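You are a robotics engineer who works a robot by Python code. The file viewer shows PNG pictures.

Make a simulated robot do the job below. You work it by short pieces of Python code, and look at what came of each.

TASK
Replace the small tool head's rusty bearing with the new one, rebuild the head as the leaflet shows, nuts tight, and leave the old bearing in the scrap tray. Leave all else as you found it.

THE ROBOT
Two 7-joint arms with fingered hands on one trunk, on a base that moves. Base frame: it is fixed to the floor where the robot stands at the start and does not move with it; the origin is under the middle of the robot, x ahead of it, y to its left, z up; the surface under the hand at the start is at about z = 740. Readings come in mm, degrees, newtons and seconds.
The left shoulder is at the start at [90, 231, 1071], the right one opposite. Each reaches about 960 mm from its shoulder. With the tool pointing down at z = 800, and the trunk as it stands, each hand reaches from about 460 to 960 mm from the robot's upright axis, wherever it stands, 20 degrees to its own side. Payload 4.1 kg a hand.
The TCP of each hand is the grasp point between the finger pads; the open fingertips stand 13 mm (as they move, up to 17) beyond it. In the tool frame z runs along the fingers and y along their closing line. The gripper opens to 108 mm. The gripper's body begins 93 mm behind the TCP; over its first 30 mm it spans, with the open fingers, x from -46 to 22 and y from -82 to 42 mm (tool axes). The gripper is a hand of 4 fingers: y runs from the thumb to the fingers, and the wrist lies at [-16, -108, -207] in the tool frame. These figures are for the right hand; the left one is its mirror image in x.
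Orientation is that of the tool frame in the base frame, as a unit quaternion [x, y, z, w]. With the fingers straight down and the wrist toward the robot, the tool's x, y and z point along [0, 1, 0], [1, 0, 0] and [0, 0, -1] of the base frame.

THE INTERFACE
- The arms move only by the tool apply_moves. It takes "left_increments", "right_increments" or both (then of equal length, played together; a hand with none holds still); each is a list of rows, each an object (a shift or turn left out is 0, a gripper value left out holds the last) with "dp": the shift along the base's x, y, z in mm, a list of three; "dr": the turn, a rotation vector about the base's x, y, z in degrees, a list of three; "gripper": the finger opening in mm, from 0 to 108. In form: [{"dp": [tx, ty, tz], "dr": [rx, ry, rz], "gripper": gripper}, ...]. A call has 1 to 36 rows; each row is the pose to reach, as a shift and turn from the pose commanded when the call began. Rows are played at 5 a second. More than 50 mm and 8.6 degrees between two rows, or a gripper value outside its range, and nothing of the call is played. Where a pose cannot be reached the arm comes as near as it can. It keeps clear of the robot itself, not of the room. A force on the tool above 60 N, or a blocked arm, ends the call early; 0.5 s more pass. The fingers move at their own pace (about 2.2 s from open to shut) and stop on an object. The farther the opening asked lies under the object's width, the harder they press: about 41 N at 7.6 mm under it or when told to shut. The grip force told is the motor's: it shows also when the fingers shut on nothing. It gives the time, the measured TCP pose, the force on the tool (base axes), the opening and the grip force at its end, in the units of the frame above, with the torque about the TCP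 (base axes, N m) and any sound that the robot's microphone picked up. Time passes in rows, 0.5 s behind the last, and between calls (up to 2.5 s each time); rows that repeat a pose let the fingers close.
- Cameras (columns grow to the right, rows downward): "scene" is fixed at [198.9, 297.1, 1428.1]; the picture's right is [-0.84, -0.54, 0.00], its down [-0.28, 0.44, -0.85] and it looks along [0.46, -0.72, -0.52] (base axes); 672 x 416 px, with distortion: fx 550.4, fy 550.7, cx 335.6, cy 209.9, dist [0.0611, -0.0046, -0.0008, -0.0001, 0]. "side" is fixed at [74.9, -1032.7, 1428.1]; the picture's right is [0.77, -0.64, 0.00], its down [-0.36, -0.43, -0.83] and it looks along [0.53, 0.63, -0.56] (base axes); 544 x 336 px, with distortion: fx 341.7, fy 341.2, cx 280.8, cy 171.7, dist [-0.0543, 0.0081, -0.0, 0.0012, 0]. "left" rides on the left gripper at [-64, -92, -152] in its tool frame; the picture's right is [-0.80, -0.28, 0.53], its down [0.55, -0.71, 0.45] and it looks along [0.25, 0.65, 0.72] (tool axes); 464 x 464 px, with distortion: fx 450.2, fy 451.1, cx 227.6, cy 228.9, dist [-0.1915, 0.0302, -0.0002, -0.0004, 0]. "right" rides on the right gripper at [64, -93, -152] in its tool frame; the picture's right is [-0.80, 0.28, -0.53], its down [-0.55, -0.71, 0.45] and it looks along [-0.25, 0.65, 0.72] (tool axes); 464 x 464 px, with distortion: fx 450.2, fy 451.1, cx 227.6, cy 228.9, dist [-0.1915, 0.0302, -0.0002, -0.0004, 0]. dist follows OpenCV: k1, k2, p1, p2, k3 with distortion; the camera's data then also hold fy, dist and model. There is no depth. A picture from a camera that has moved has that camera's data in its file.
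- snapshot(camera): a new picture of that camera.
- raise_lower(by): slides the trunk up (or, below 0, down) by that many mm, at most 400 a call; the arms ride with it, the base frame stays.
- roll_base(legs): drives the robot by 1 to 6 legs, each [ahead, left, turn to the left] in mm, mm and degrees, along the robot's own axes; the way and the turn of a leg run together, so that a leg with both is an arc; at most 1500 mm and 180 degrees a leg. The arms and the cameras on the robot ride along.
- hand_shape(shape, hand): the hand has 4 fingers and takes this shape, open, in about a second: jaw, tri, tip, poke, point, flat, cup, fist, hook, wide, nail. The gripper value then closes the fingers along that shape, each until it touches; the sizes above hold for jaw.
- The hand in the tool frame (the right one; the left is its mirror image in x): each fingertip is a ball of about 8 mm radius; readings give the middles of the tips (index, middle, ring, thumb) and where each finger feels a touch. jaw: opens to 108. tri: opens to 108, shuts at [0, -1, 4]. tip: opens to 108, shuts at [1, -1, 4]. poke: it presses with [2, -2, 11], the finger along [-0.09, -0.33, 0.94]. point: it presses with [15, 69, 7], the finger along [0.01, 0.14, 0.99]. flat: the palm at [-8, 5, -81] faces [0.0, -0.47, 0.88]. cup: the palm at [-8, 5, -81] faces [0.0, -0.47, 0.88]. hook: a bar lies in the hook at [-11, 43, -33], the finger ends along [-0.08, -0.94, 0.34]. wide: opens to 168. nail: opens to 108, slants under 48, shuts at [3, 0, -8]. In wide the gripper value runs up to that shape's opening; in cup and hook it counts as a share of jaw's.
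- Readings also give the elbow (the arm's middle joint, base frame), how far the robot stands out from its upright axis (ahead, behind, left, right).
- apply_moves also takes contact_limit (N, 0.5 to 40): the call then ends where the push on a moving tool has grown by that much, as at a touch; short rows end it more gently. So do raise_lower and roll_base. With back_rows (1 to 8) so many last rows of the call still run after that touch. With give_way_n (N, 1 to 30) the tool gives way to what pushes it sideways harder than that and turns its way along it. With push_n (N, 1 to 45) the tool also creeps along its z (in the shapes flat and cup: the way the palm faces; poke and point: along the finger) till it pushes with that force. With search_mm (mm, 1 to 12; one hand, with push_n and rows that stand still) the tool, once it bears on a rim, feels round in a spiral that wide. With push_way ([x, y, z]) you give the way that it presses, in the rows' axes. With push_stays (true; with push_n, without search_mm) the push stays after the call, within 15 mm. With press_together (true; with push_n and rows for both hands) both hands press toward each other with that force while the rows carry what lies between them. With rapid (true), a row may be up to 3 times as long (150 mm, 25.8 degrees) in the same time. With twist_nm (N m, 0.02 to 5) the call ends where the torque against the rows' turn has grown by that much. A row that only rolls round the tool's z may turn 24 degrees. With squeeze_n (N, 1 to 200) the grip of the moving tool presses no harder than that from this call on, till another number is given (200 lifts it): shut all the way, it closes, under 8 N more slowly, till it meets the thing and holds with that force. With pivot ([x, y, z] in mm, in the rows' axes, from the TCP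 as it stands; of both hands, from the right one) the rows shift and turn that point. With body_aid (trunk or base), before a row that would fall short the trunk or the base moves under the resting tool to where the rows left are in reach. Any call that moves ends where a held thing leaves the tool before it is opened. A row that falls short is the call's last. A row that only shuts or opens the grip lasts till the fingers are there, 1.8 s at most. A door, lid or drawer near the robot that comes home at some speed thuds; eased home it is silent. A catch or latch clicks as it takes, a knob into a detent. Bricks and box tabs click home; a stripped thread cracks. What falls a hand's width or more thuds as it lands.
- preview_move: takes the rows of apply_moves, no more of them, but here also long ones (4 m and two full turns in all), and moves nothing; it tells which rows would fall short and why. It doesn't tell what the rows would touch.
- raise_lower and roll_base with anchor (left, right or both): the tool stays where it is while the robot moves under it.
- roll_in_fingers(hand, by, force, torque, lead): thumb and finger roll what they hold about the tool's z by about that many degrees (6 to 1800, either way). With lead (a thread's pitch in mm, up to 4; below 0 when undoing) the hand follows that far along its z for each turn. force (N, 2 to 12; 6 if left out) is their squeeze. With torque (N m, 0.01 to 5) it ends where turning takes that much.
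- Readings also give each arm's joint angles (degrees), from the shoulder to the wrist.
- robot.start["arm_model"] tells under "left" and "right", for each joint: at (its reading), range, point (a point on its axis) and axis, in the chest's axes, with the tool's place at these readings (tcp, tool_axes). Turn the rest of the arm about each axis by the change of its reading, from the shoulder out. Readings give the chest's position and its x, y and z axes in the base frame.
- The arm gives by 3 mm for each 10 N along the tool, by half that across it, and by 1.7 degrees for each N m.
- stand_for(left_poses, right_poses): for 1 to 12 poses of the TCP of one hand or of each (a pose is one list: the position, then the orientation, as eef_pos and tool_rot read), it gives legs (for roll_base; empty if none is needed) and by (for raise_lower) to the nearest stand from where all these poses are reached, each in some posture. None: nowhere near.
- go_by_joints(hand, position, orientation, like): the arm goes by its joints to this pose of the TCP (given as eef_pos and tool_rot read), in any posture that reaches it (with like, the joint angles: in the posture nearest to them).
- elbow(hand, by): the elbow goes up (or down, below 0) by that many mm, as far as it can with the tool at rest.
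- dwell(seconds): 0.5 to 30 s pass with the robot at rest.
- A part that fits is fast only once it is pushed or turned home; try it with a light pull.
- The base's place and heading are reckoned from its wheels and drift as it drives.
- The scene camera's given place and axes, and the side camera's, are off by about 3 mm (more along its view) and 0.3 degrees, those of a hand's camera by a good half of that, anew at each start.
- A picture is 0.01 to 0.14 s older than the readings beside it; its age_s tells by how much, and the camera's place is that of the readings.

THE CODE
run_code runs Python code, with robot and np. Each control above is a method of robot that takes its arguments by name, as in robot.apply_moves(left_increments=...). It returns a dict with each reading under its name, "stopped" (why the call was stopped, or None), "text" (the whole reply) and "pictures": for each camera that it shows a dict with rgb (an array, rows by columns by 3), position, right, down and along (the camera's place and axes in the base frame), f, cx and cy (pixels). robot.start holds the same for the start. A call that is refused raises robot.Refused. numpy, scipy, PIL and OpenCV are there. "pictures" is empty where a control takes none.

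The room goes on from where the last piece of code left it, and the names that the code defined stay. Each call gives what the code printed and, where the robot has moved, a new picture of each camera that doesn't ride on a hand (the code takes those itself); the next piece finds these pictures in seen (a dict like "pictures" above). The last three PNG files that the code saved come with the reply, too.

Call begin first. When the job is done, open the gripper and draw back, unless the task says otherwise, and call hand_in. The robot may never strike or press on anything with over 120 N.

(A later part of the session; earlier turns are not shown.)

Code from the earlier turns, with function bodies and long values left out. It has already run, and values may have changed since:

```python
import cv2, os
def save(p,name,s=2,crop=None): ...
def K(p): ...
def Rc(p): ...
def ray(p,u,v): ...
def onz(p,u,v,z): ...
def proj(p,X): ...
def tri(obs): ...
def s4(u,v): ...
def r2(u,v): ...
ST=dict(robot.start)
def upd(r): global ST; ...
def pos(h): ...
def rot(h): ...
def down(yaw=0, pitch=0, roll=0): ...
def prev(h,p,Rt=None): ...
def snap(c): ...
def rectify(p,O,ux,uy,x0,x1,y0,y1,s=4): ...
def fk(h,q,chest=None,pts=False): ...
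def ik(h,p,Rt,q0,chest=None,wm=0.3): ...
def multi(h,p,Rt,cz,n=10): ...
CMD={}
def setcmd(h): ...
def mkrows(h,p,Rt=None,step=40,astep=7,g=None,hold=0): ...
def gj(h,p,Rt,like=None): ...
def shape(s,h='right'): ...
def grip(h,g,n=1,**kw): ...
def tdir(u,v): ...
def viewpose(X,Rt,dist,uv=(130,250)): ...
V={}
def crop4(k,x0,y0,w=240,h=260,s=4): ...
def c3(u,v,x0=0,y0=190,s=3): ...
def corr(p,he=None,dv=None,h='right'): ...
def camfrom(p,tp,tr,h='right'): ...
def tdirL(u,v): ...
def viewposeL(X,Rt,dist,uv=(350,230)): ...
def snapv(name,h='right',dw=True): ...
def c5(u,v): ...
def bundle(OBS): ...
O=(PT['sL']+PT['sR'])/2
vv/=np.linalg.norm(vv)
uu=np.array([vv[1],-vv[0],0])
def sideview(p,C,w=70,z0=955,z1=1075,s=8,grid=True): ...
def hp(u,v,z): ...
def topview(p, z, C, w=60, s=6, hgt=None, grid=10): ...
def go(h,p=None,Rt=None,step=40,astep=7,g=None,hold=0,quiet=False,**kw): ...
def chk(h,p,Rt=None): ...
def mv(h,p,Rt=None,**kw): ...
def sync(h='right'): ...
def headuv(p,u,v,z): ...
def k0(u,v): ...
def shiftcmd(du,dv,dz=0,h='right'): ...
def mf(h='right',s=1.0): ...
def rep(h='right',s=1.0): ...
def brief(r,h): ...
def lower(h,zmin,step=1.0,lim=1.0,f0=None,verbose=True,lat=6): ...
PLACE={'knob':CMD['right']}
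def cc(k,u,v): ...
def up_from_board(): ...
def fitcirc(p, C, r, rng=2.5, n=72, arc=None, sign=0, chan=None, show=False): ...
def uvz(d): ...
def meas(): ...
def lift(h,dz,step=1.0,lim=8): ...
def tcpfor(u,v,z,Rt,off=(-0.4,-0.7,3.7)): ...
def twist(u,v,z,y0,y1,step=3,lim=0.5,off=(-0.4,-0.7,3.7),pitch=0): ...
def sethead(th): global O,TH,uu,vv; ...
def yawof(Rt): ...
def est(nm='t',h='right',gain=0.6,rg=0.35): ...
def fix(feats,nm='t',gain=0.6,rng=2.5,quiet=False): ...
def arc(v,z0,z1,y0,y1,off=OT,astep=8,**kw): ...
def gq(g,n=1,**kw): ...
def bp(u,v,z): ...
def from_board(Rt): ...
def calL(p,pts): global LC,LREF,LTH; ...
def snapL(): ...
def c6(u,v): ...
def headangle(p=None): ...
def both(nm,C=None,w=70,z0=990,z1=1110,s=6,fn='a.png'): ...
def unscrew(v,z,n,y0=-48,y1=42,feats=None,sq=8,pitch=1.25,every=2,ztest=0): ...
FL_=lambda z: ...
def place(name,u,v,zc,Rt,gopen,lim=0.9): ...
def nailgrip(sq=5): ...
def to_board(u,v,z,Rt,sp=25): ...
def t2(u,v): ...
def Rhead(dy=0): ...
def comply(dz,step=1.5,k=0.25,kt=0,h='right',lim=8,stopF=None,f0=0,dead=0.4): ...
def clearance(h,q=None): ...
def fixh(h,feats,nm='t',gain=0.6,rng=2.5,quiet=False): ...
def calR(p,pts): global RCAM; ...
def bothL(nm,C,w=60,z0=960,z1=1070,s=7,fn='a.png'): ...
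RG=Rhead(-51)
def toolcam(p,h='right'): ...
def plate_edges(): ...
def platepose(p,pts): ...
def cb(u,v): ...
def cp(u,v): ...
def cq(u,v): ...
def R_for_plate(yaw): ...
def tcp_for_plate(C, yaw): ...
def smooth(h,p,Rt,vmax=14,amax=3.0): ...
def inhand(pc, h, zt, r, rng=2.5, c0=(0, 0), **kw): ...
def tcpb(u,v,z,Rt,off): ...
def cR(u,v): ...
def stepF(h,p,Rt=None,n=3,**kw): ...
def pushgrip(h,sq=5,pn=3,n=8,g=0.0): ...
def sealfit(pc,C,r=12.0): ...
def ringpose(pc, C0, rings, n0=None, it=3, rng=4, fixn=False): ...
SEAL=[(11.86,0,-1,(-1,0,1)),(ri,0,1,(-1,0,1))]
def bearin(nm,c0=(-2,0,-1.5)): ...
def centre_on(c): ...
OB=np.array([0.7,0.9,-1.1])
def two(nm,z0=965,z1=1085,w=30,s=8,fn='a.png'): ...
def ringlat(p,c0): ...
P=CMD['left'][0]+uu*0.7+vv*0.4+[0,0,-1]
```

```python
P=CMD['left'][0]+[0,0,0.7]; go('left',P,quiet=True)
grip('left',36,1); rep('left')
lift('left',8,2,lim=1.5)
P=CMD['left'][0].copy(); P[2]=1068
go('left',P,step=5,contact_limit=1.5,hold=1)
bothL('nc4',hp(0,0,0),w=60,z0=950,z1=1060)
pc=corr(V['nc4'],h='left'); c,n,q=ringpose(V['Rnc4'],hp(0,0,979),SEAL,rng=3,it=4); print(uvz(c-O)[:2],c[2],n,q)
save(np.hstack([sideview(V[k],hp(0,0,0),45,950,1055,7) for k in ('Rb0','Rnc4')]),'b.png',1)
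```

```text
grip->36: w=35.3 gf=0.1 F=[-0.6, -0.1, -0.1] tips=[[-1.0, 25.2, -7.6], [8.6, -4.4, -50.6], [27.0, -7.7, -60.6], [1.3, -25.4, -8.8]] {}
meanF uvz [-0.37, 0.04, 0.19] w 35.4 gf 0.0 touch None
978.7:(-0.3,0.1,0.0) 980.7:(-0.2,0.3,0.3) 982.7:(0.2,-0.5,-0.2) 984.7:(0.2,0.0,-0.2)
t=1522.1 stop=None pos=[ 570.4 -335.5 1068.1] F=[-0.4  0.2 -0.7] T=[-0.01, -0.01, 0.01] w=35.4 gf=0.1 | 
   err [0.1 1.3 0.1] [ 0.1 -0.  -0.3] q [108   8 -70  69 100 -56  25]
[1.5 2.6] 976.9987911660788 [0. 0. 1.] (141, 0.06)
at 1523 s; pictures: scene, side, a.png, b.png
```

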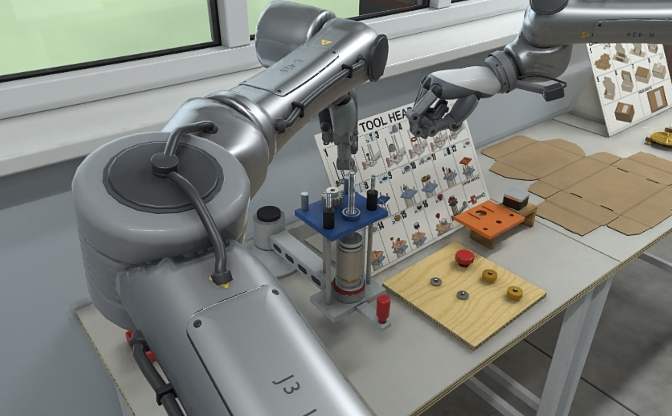

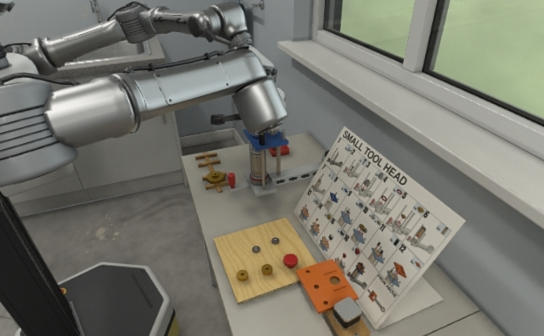

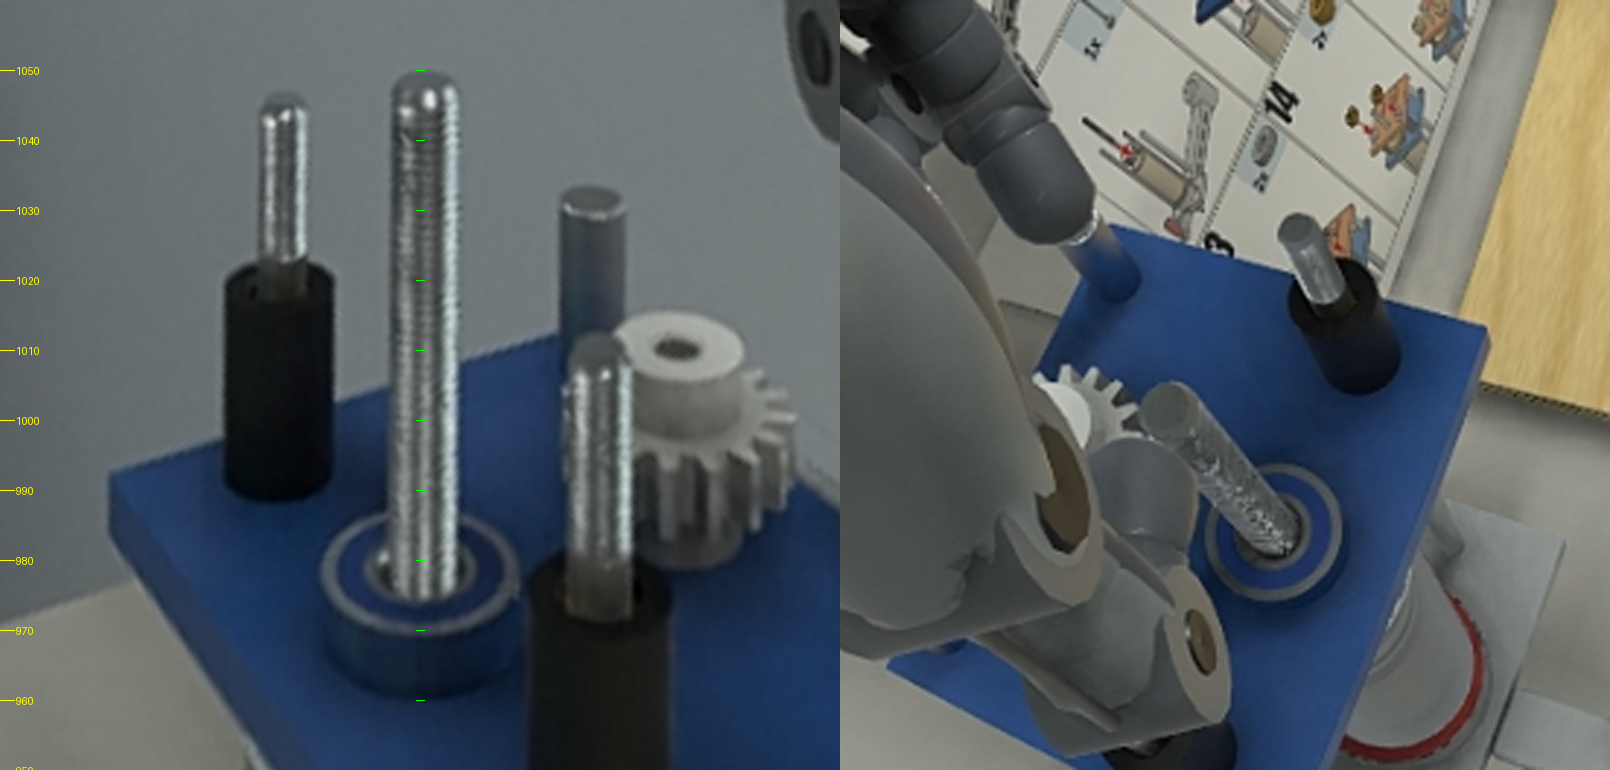

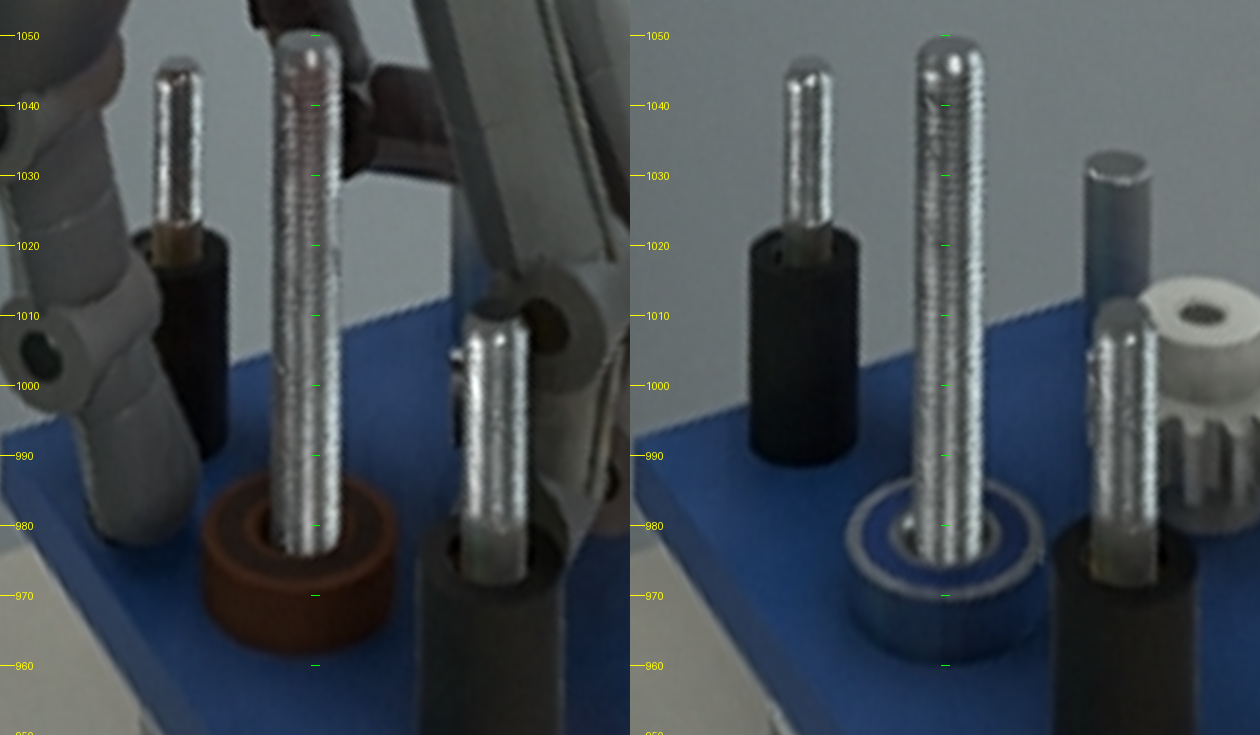

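```python
Pg,Rg_=PLACE['gear']; print(Pg,yawof(Rg_),yawof(RG))
smooth('left',hp(-20,60,1090),RG,vmax=25,amax=5)
shape('tri','left'); grip('left',80,1)
smooth('left',bp(-95,147,1040),down(-35),vmax=30,amax=6)
smooth('left',Pg+[0,0,45],Rg_,vmax=30,amax=6)
pc,e=est('ga0','left',gain=1); print(e,ST['left_joint angles'],clearance('left'))
save(np.hstack([cv2.resize(V[k]['rgb'],(696,696),interpolation=cv2.INTER_CUBIC) for k in('gear_rest','ga0')]),'a.png',1)
save(np.hstack([cv2.resize(V[k]['rgb'],(696,696),interpolation=cv2.INTER_CUBIC) for k in('gear_grip','gear_down')]),'b.png',1)
```

```text
[ 514.6 -163.8  764.1] -18.49999999999999 -69.35555598083666
tri 102.1 [[-9.3, 60.0, 4.1], [9.3, 57.8, 3.7], [27.0, -7.7, -60.6], [7.6, -58.6, 2.0]] None
grip->80: w=80.3 gf=0.1 F=[-0.7, 0.0, -0.4] tips=[[-9.3, 47.4, 3.9], [9.6, 47.2, 4.3], [27.0, -7.7, -60.6], [4.6, -47.9, 2.3]] {}
[0.2 0.8 1.1] [92.4, 18.1, -101.0, 114.0, 41.4, -72.9, 111.9] ([('head', 189), ('handle', 211)], 973)
at 1532 s; pictures: scene, side, a.png, b.png
```

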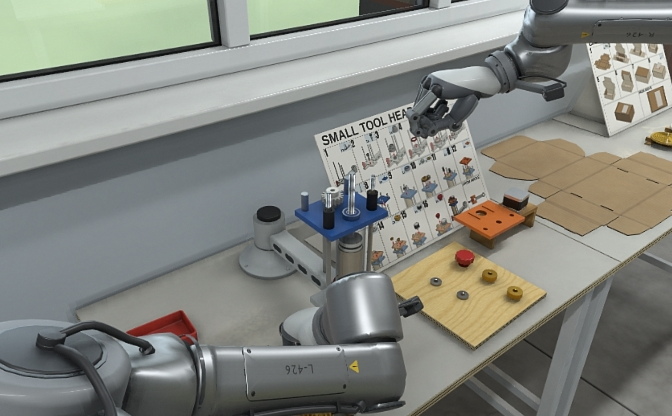

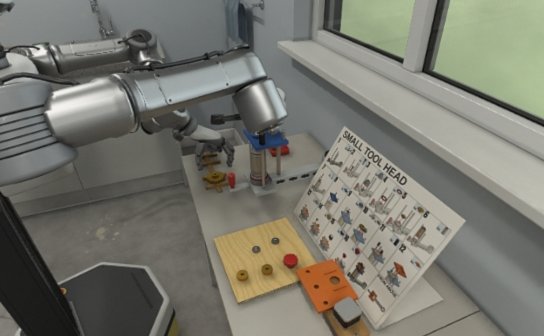

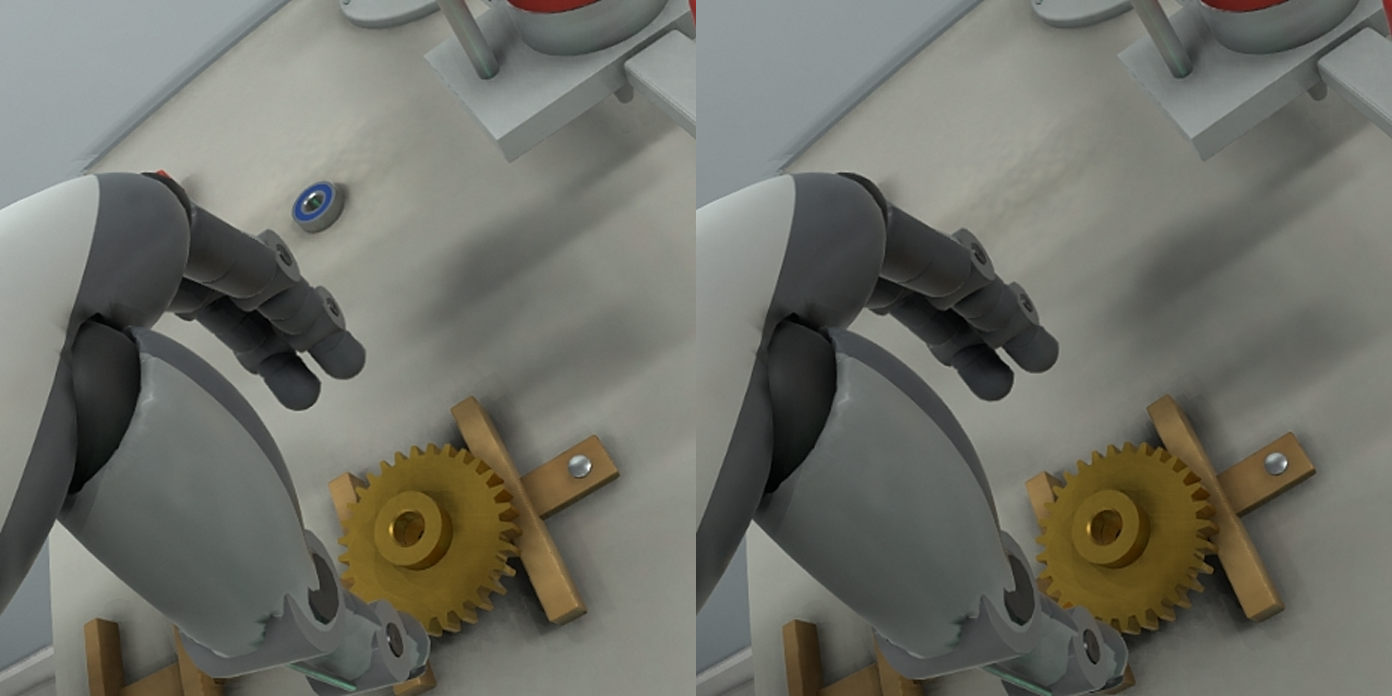

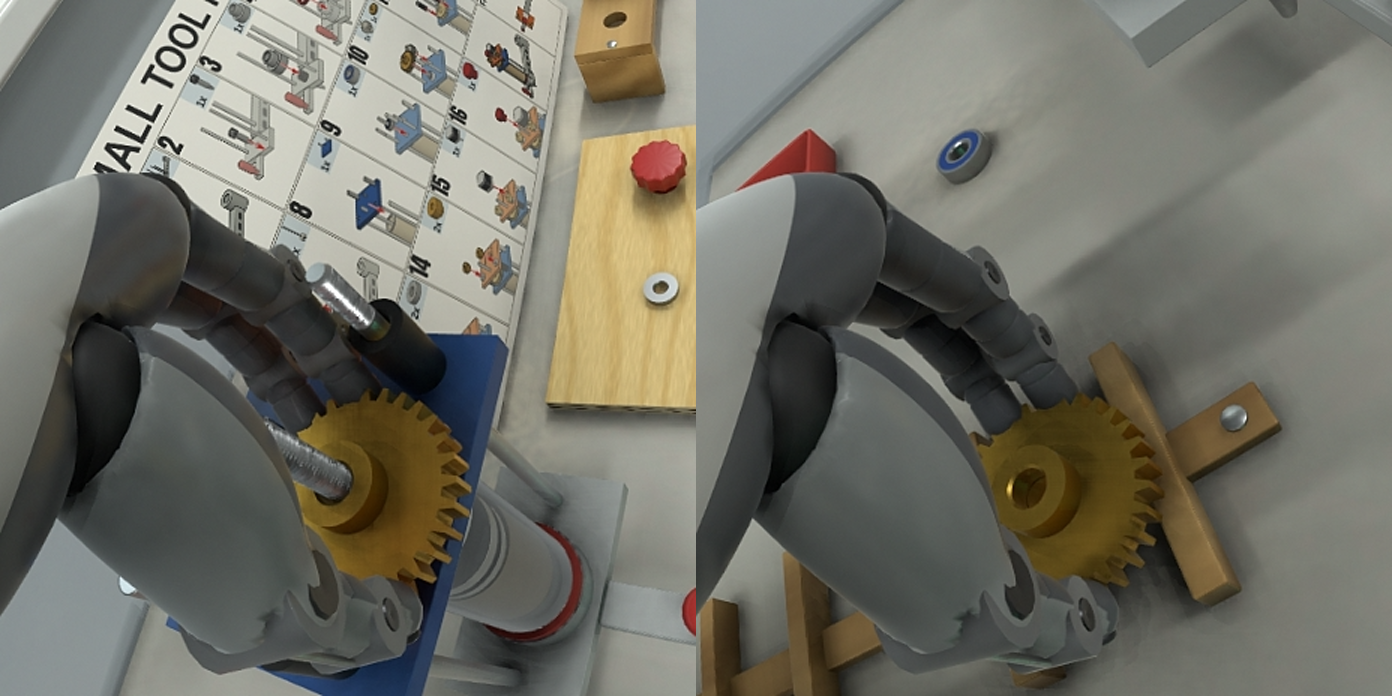

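```python
def hubin(nm,c0=(2.6,-3.2),zt=-9.2):
    pc=corr(V[nm],h='left'); a=inhand(pc,'left',zt,11.9,2.5,c0); b=inhand(pc,'left',zt,6.3,1.5,a[:2]); print(nm,'hub',np.round(a,2).tolist(),'bore',np.round(b,2).tolist()); return a
for k in('gear_grip','gear_down','gear_rel'): hubin(k)
hubin('ga0',zt=-9.2+CMD['left'][0][2]-Pg[2])
go('left',Pg+[0,0,15],Rg_,step=8,quiet=True,hold=1)
pc,e=est('ga1','left',gain=0.6); a=hubin('ga1',zt=-9.2+CMD['left'][0][2]-Pg[2]); print(e)
go('left',Pg,Rg_,step=4,quiet=True,hold=1,contact_limit=2)
pc,e=est('ga2','left',gain=0.5); a=hubin('ga2',zt=-9.2+CMD['left'][0][2]-Pg[2]); print(e); rep('left')
save(np.hstack([cv2.resize(V[k]['rgb'][200:464,140:404],(696,696),interpolation=cv2.INTER_CUBIC) for k in('gear_rel','ga2')]),'a.png',1)
```

```text
gear_grip hub [2.02, -1.9, -9.2, 11.85, 0.75] bore [2.36, -2.22, -9.2, 5.86, 0.67]
gear_down hub [3.16, -2.58, -9.2, 11.87, 0.81] bore [2.65, -3.17, -9.2, 5.52, 0.86]
gear_rel hub [3.35, -2.3, -9.2, 12.09, 0.75] bore [2.7, -2.94, -9.2, 5.54, 0.88]
ga0 hub [3.24, -1.58, 36.85, 11.98, 1.0] bore [2.83, -2.15, 36.85, 5.73, 0.88]
ga1 hub [4.32, -2.27, 5.5, 11.95, 0.96] bore [3.97, -2.82, 5.5, 5.6, 0.85]
[ 0.6 -0.6 -0.5]
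ga2 hub [2.26, -4.54, -9.3, 13.26, 0.54] bore [2.25, -4.13, -9.3, 8.0, 0.58]
[-1.1 -0.5 -0.2]
meanF uvz [-0.16, 0.0, 0.08] w 82.5 gf 0.1 touch None
at 1537 s; pictures: scene, side, a.png
```

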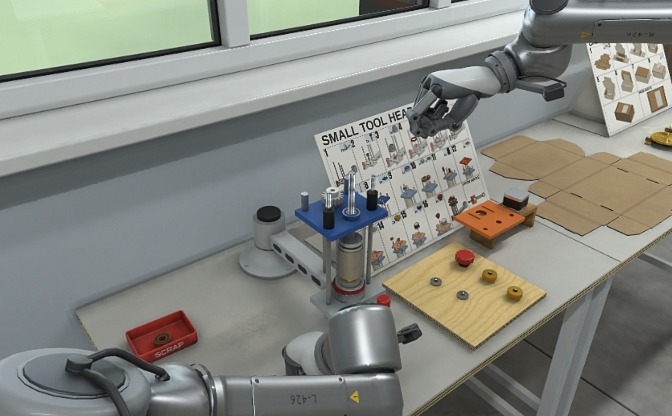

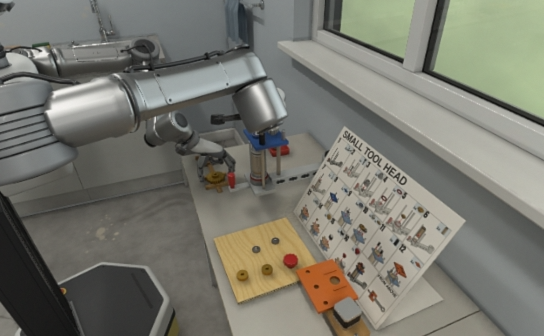

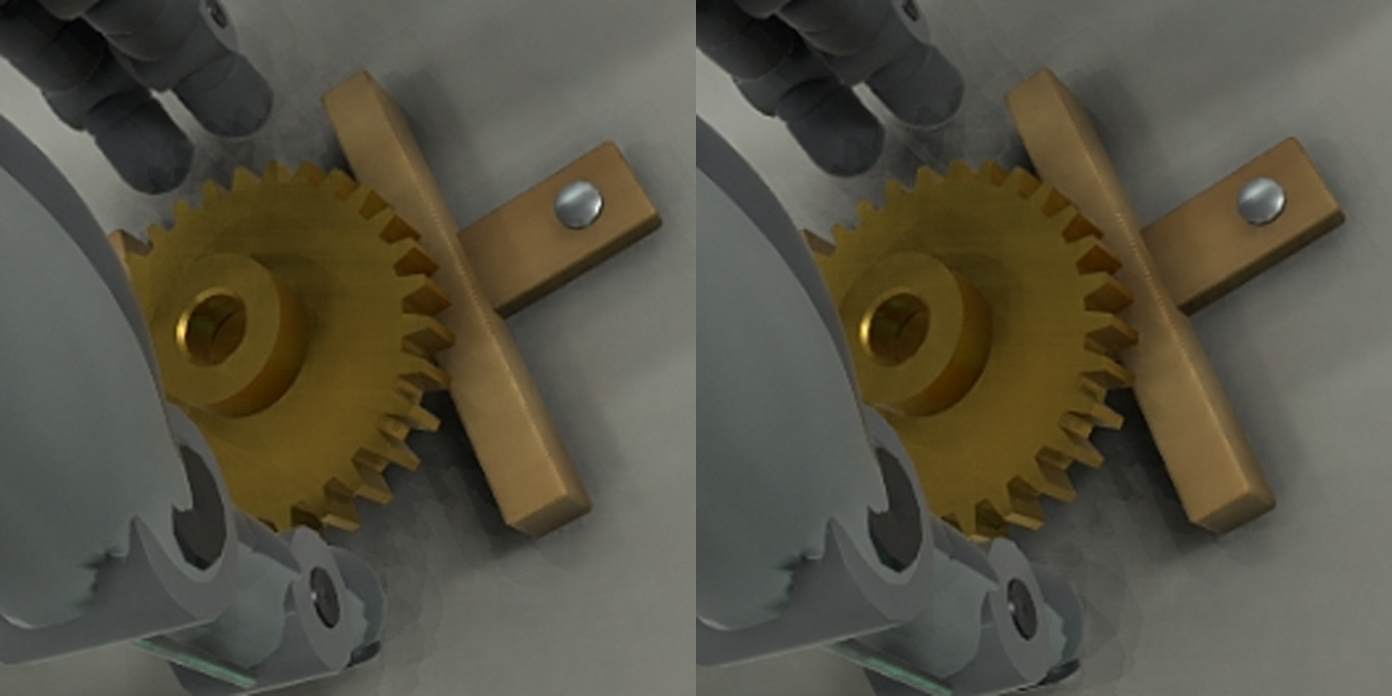

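```python
a=hubin('ga2',(5,-2))
for it in range(2):
    d=Rg_.apply([a[0]-2.1,a[1]+1.9,0]); print(d)
    if np.linalg.norm(d)<0.5: break
    go('left',CMD['left'][0]+d,quiet=True,hold=1); snapv('ga3','left'); a=hubin('ga3',(2.1,-1.9))
grip('left',66,1); grip('left',0,4,squeeze_n=14); rep('left')
snapv('ga4','left'); hubin('ga4',(2.1,-1.9))
lift('left',8,2); rep('left'); snapv('ga5','left'); hubin('ga5',(2.1,-1.9))
save(np.hstack([cv2.resize(V[k]['rgb'][200:464,140:404],(520,520),interpolation=cv2.INTER_CUBIC) for k in('gear_grip','ga4','ga5')]),'a.png',1)
```

```text
ga2 hub [5.05, -1.01, -9.2, 11.93, 0.71] bore [4.73, -1.58, -9.2, 5.59, 0.94]
[1.8 2.5 0. ]
ga3 hub [2.09, -2.0, -9.2, 12.08, 0.72] bore [1.5, -2.65, -9.2, 5.57, 0.93]
[-0.1  0.   0. ]
grip->66: w=67.1 gf=0.1 F=[-0.2, -0.4, 0.0] tips=[[-9.3, 40.4, 4.6], [9.8, 40.8, 4.3], [26.9, -7.7, -59.3], [4.1, -41.8, 3.0]] {}
grip->0: w=48.3 gf=13.9 F=[0.3, 0.6, 0.8] tips=[[-10.2, 28.1, 4.6], [10.4, 28.7, 4.1], [27.1, -6.1, -70.4], [4.7, -38.5, 2.5]] {'left_touch': [[-7.7, 22.9, 5.3], [9.3, 24.4, 4.1], None, [4.7, -32.6, 2.9]]}
meanF uvz [0.05, -0.0, -0.36] w 48.5 gf 14.1 touch [[-7.3, 24.2, 4.6], [8.8, 23.7, 3.9], None, [4.2, -32.8, 3.3]]
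ga4 hub [2.11, -2.81, -9.2, 12.0, 0.79] bore [1.64, -3.42, -9.2, 5.6, 0.92]
766.0:(0.2,0.1,-1.8) 768.0:(-0.0,-0.1,-2.3) 770.0:(-0.0,-0.3,-2.7) 772.0:(-0.2,0.6,-2.5)
meanF uvz [0.04, 0.4, -2.63] w 48.3 gf 14.1 touch [[-7.4, 23.4, 4.4], [9.5, 24.2, 3.9], None, [3.4, -32.1, 3.1]]
ga5 hub [1.89, -2.98, -9.2, 12.0, 0.88] bore [1.42, -3.56, -9.2, 5.58, 0.96]
at 1550 s; pictures: scene, side, a.png
```

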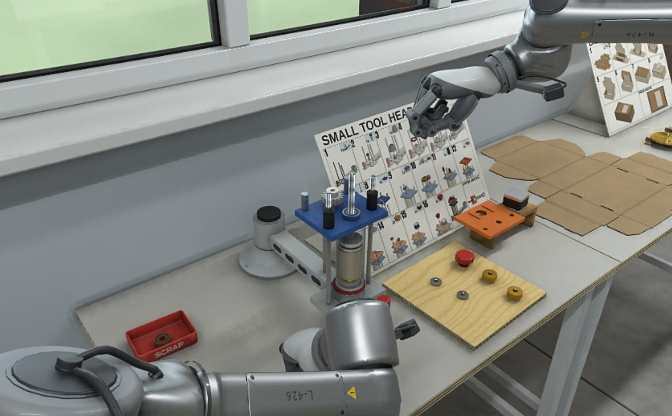

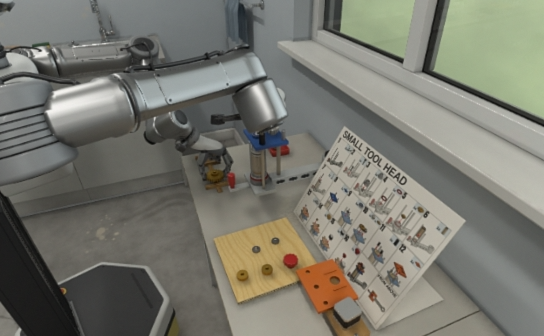

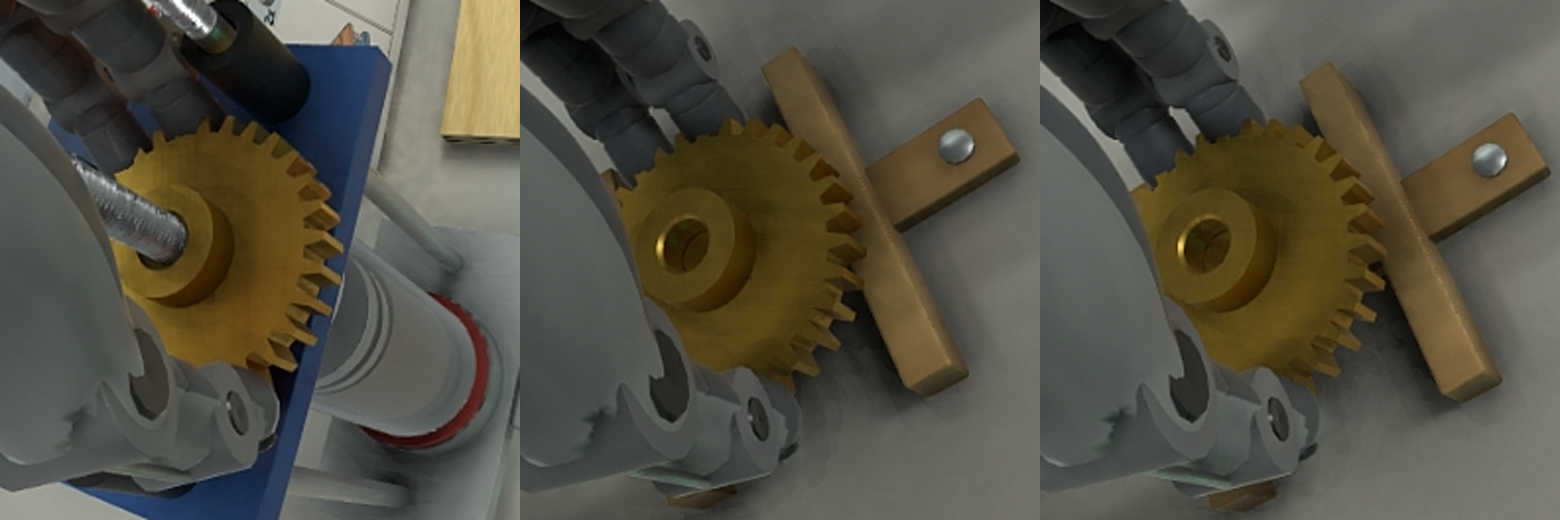

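```python
OG=np.array([1.9,-3.0,-9.2])
smooth('left',CMD['left'][0]+[0,0,60],Rg_,vmax=12)
smooth('left',bp(-95,147,1060),down(-35),vmax=18,amax=4)
smooth('left',tcpfor(-20,60,1085,RG,OG),RG,vmax=14,amax=3.5)
smooth('left',tcpfor(0,0,1078,RG,OG),RG,vmax=10)
pc,e=est('t','left',gain=0.8); print(e,ST['left_joint angles'])
bothL('gb0',hp(0,0,0)); hubin('gb0',(1.9,-3)); rep('left')
two('gb0',w=40,s=7)
def polar(p,C,r0,r1,s=8,n=720):
    th=np.radians(np.arange(n)*360/n); rs=np.arange(r0,r1,1/s)
    X=np.array(C)+(rs[:,None,None]*(np.cos(th)[None,:,None]*uu+np.sin(th)[None,:,None]*vv))
    uv_=proj(p,X.reshape(-1,3)).reshape(len(rs),n,2).astype('f4')
    return cv2.remap(p['rgb'],uv_[...,0],uv_[...,1],cv2.INTER_CUBIC)
out=[]
for k in('gear_grip','gb0'):
    pc=corr(V[k],h='left'); a=hubin(k,(2,-2.5)); C=pc['tp']+pc['tr'].apply([a[0],a[1],-0.4]); print(yawof(pc['tr']))
    out.append(polar(pc,C,22,38,12,1440))
save(np.vstack(out),'b.png',1)
```

```text
[-1.  -0.5  0.1] [111.9, 7.4, -73.9, 71.6, 94.7, -55.3, 22.4]
gb0 hub [2.21, -3.16, -9.2, 11.97, 0.81] bore [1.85, -3.66, -9.2, 5.47, 1.0]
meanF uvz [-0.12, 0.21, -2.4] w 47.6 gf 14.4 touch [[-6.8, 22.9, 5.0], [9.6, 24.0, 3.5], None, [4.2, -33.6, 2.6]]
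view dir uv [0.51, 0.86] right uv [0.86, -0.51]
view dir uv [0.97, -0.24] right uv [-0.24, -0.97]
gear_grip hub [2.0, -1.89, -9.2, 11.85, 0.81] bore [2.36, -2.21, -9.2, 5.87, 0.67]
-69.35555598083666
gb0 hub [2.22, -3.16, -9.2, 11.98, 0.81] bore [1.85, -3.66, -9.2, 5.47, 1.0]
-69.23859132870096
at 1566 s; pictures: scene, side, a.png, b.png
```

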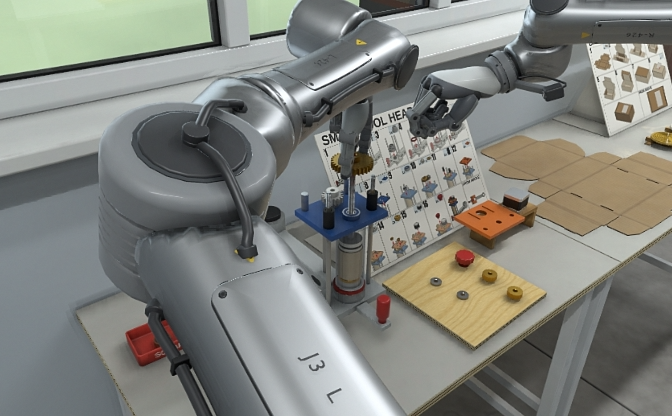

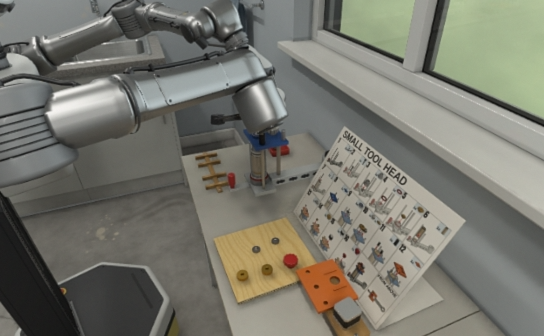

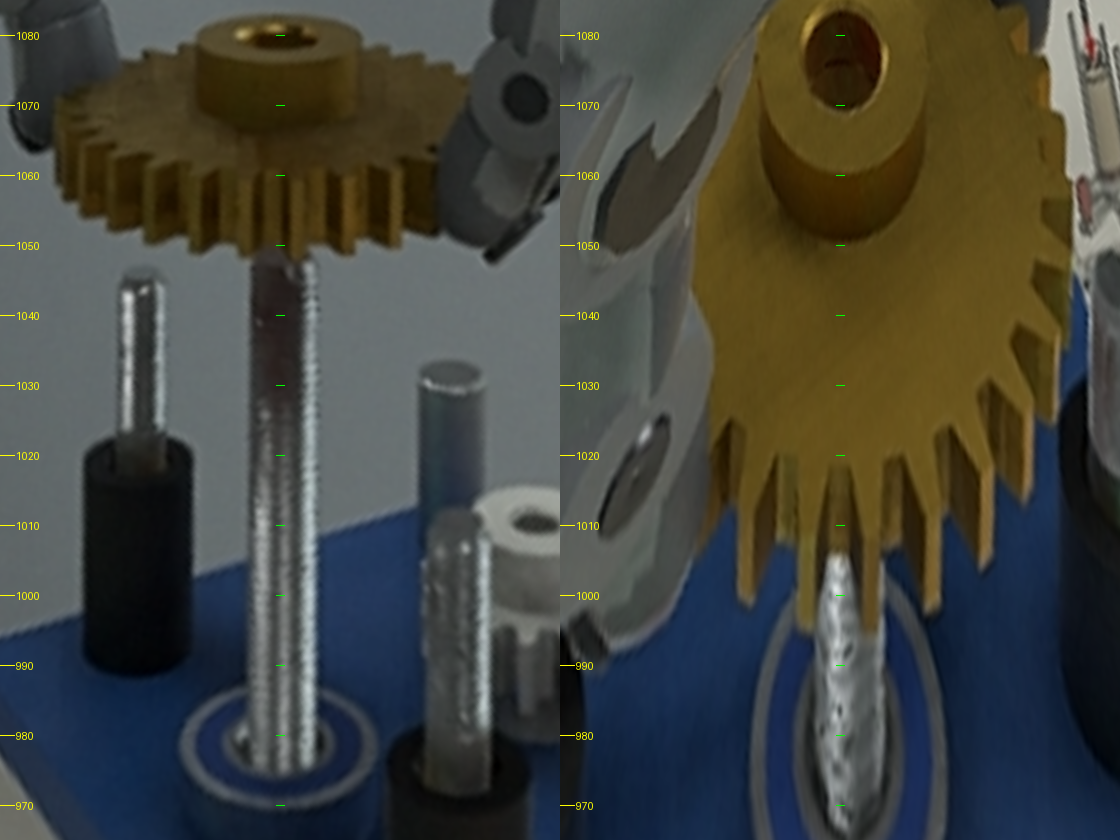

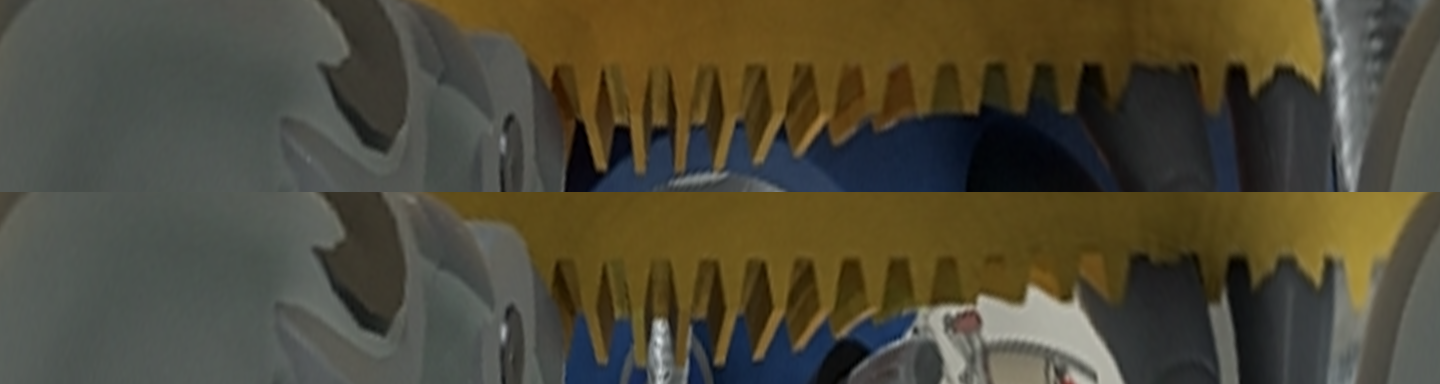

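```python
P=CMD['left'][0]+uu*0.3+vv*(-0.9)+[0,0,-7.5]
go('left',P,step=3,quiet=True,hold=1)
bothL('gb1',hp(0,0,0)); two('gb1',w=30,s=8); rep('left')
save(np.hstack([sideview(V[k],hp(45,0,0),30,965,1015,8) for k in ('Rg0','Rg4','Rg5','Rgb1')]),'b.png',1)
```

```text
view dir uv [0.51, 0.86] right uv [0.86, -0.51]
view dir uv [0.97, -0.23] right uv [-0.23, -0.97]
meanF uvz [0.05, 0.17, -2.58] w 47.5 gf 14.2 touch [[-7.8, 23.6, 5.1], [8.9, 24.2, 4.4], None, [3.7, -33.0, 2.9]]
at 1568 s; pictures: scene, side, a.png, b.png
```

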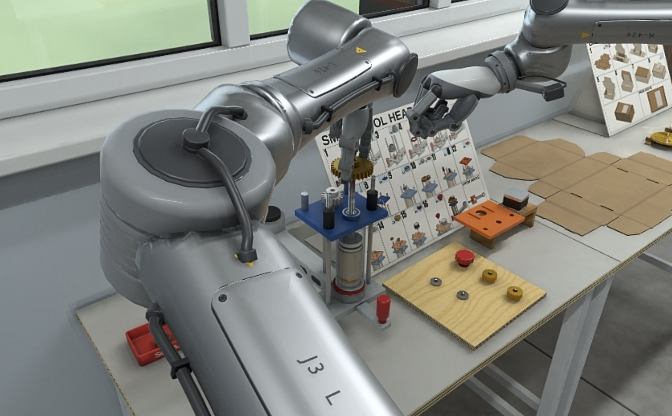

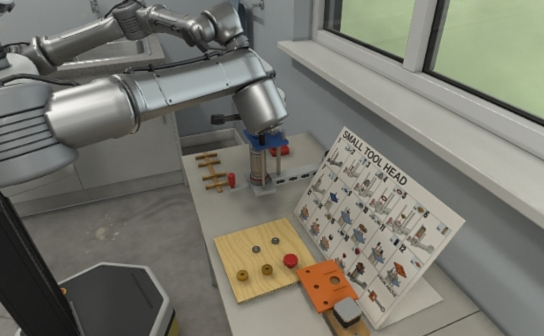

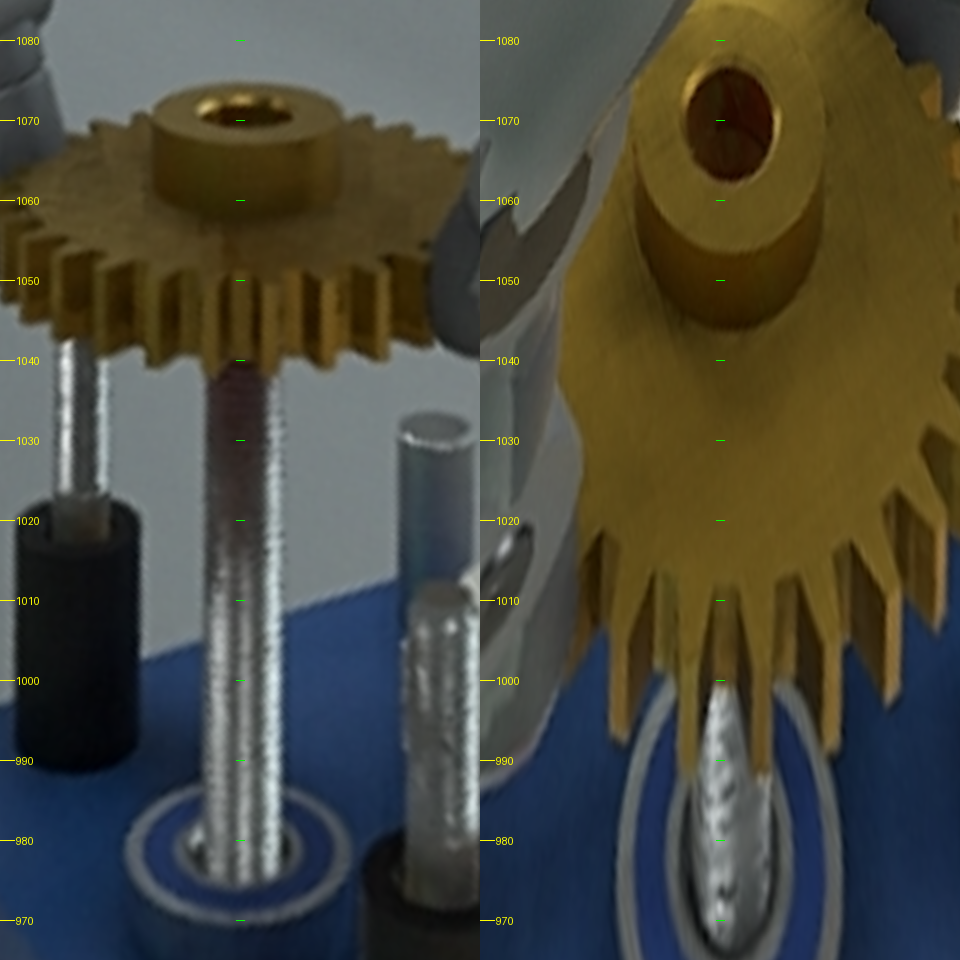

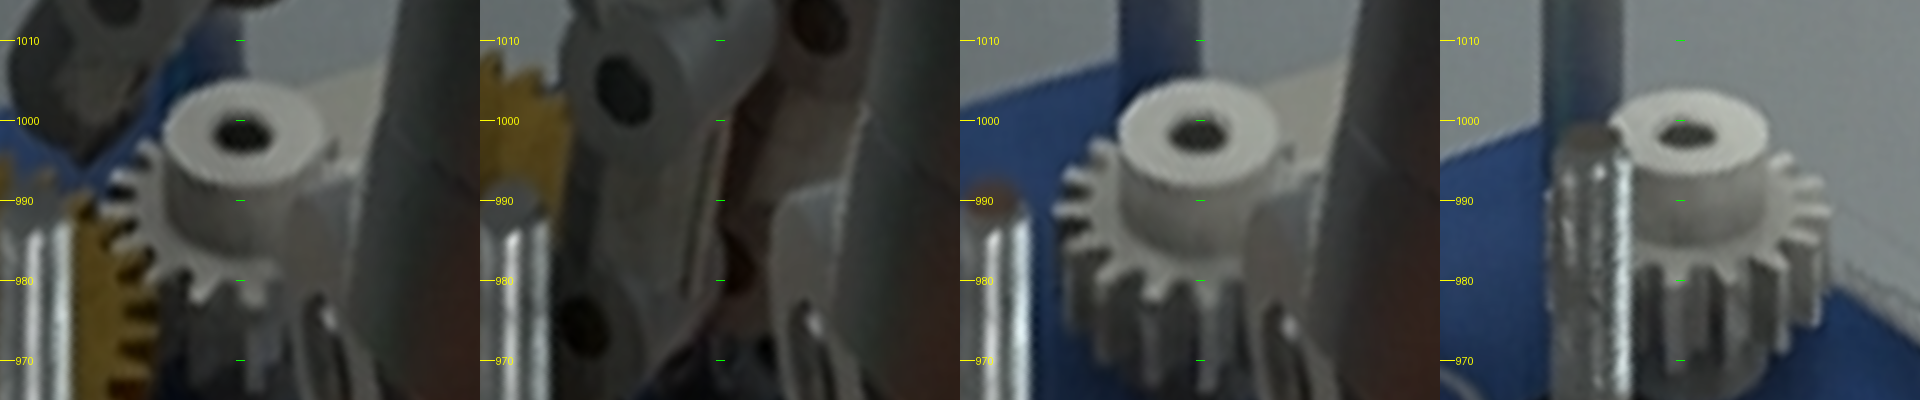

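```python
f=comply(-12,1.2,h='left',stopF=1.5,f0=-2.5,lim=7,dead=0.6)
if f[2]<-1.0:
    f=comply(1006-CMD['left'][0][2],3.5,h='left',stopF=1.5,f0=-2.5,lim=7,dead=0.6)
bothL('gb2',hp(0,0,0))
out=[]
for k in('Rg0','Rg5','Rgb1'):
    a=fitcirc(V[k],hp(45,0,998.5),10,2.0); print(k,np.round(a,2).tolist())
    out.append(polar(V[k],hp(a[0],a[1],989.7),9,21,12,1440))
save(np.vstack(out),'b.png',1)
```

```text
1060.2:[-0.2, -0.0, -2.2] 1059.0:[0.5, -0.1, -2.3] 1057.8:[0.1, -0.0, -2.1] 1056.6:[0.1, 0.2, -2.7] 1055.4:[-0.1, 0.0, -2.5] 1054.2:[0.1, 0.2, -2.5] 1053.0:[0.1, -0.2, -2.2] 1051.8:[0.3, 0.0, -2.2] 1050.6:[-0.0, 0.1, -2.5] 1049.4:[-0.1, -0.2, -2.3]
1045.9:[0.0, -0.3, -2.4] 1042.4:[-0.3, 0.2, -2.6] 1038.9:[0.1, -0.2, -2.4] 1035.4:[0.1, -0.3, -2.9] 1031.9:[0.6, -0.1, -2.1] 1028.4:[-0.1, -0.4, -2.9] 1024.9:[-0.1, -0.0, -2.1] 1021.4:[-0.4, 0.0, -2.6] 1017.9:[-0.3, -0.5, -2.5] 1014.4:[-0.2, 0.2, -2.6] 1010.9:[0.5, 0.2, -2.4] 1007.4:[-0.1, 0.3, -2.5] 1006.0:[-0.1, 0.1, -2.8]
Rg0 [45.45, 0.0, 10.04, 0.96]
Rg5 [44.87, 0.38, 10.06, 1.0]
Rgb1 [45.91, -0.23, 10.05, 0.75]
at 1598 s; pictures: scene, side, a.png, b.png
```

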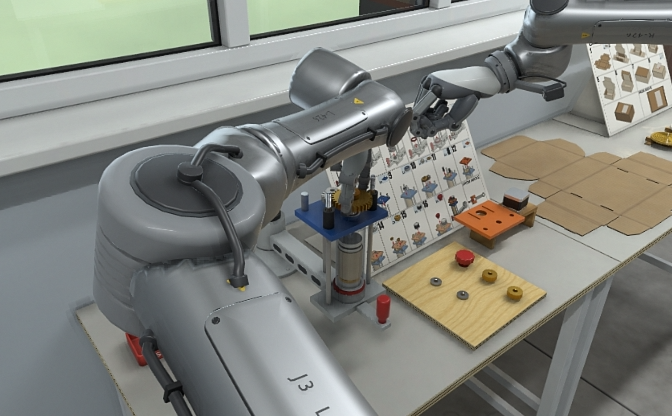

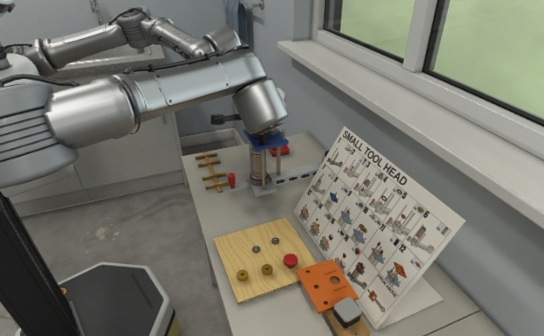

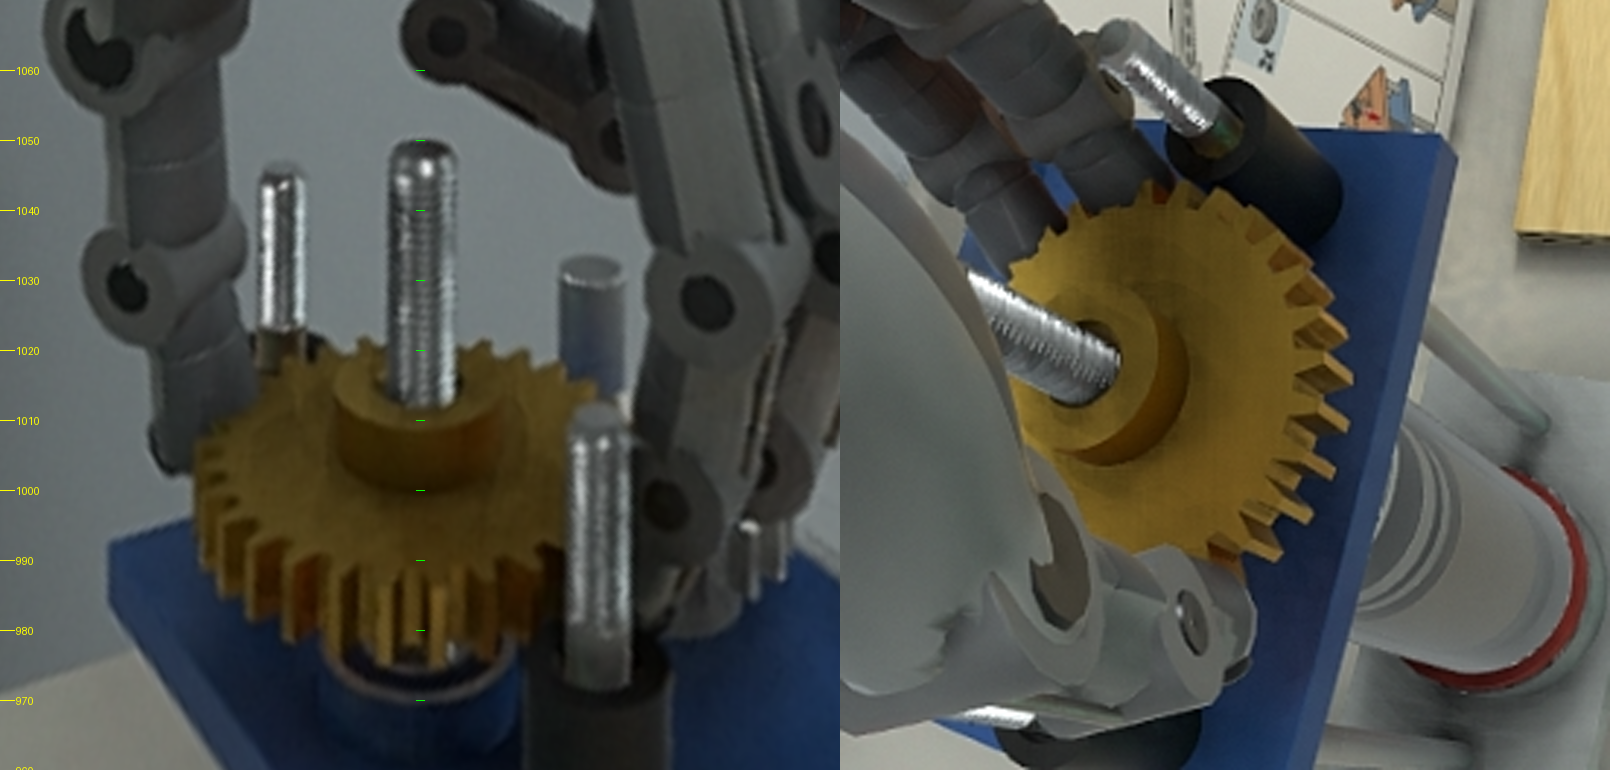

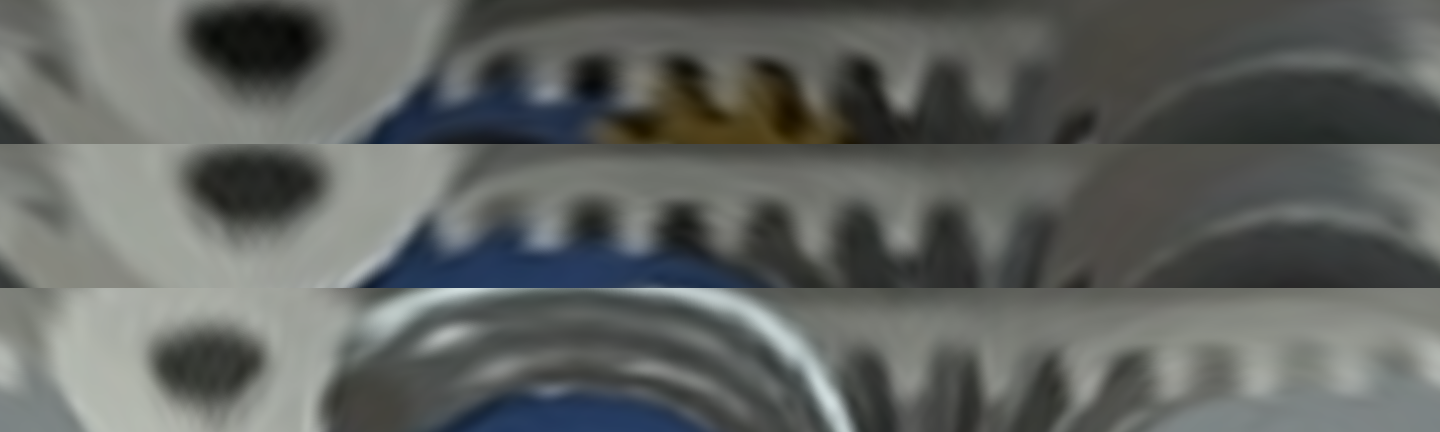

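```python
f=comply(-19.5,1.5,h='left',stopF=2.3,f0=-2.5,lim=7,dead=0.6)
print(CMD['left'][0],pos('left'),ST['left_touch'])
bothL('gb3',hp(0,0,0)); hubin('gb3',(2,-3))
```

```text
1004.5:[0.5, -0.2, -2.5] 1003.0:[0.4, -0.2, -2.4] 1001.5:[0.1, -0.2, -2.1] 1000.0:[0.1, -0.1, -2.3] 998.5:[-0.3, 0.2, -3.0] 997.0:[0.2, -0.0, -2.3] 995.5:[0.2, -0.0, -2.2] 994.0:[-0.2, -0.0, -2.6] 992.5:[-0.5, -0.1, -2.7] 991.0:[0.3, 0.2, -2.1] 989.5:[0.3, 0.1, -2.2] 988.0:[1.2, 0.3, -0.7] 986.5:[0.6, -0.3, 2.7] CONTACT
[ 569.1 -340.3  986.5] [ 569.7 -340.1  985.6] [[-6.8, 23.2, 3.6], [8.6, 24.0, 4.8], None, [4.4, -32.8, 3.2]]
gb3 hub [2.48, -3.13, -9.2, 11.94, 0.74] bore [2.8, -3.29, -9.2, 6.01, 0.6]
at 1615 s; pictures: scene, side, a.png
```

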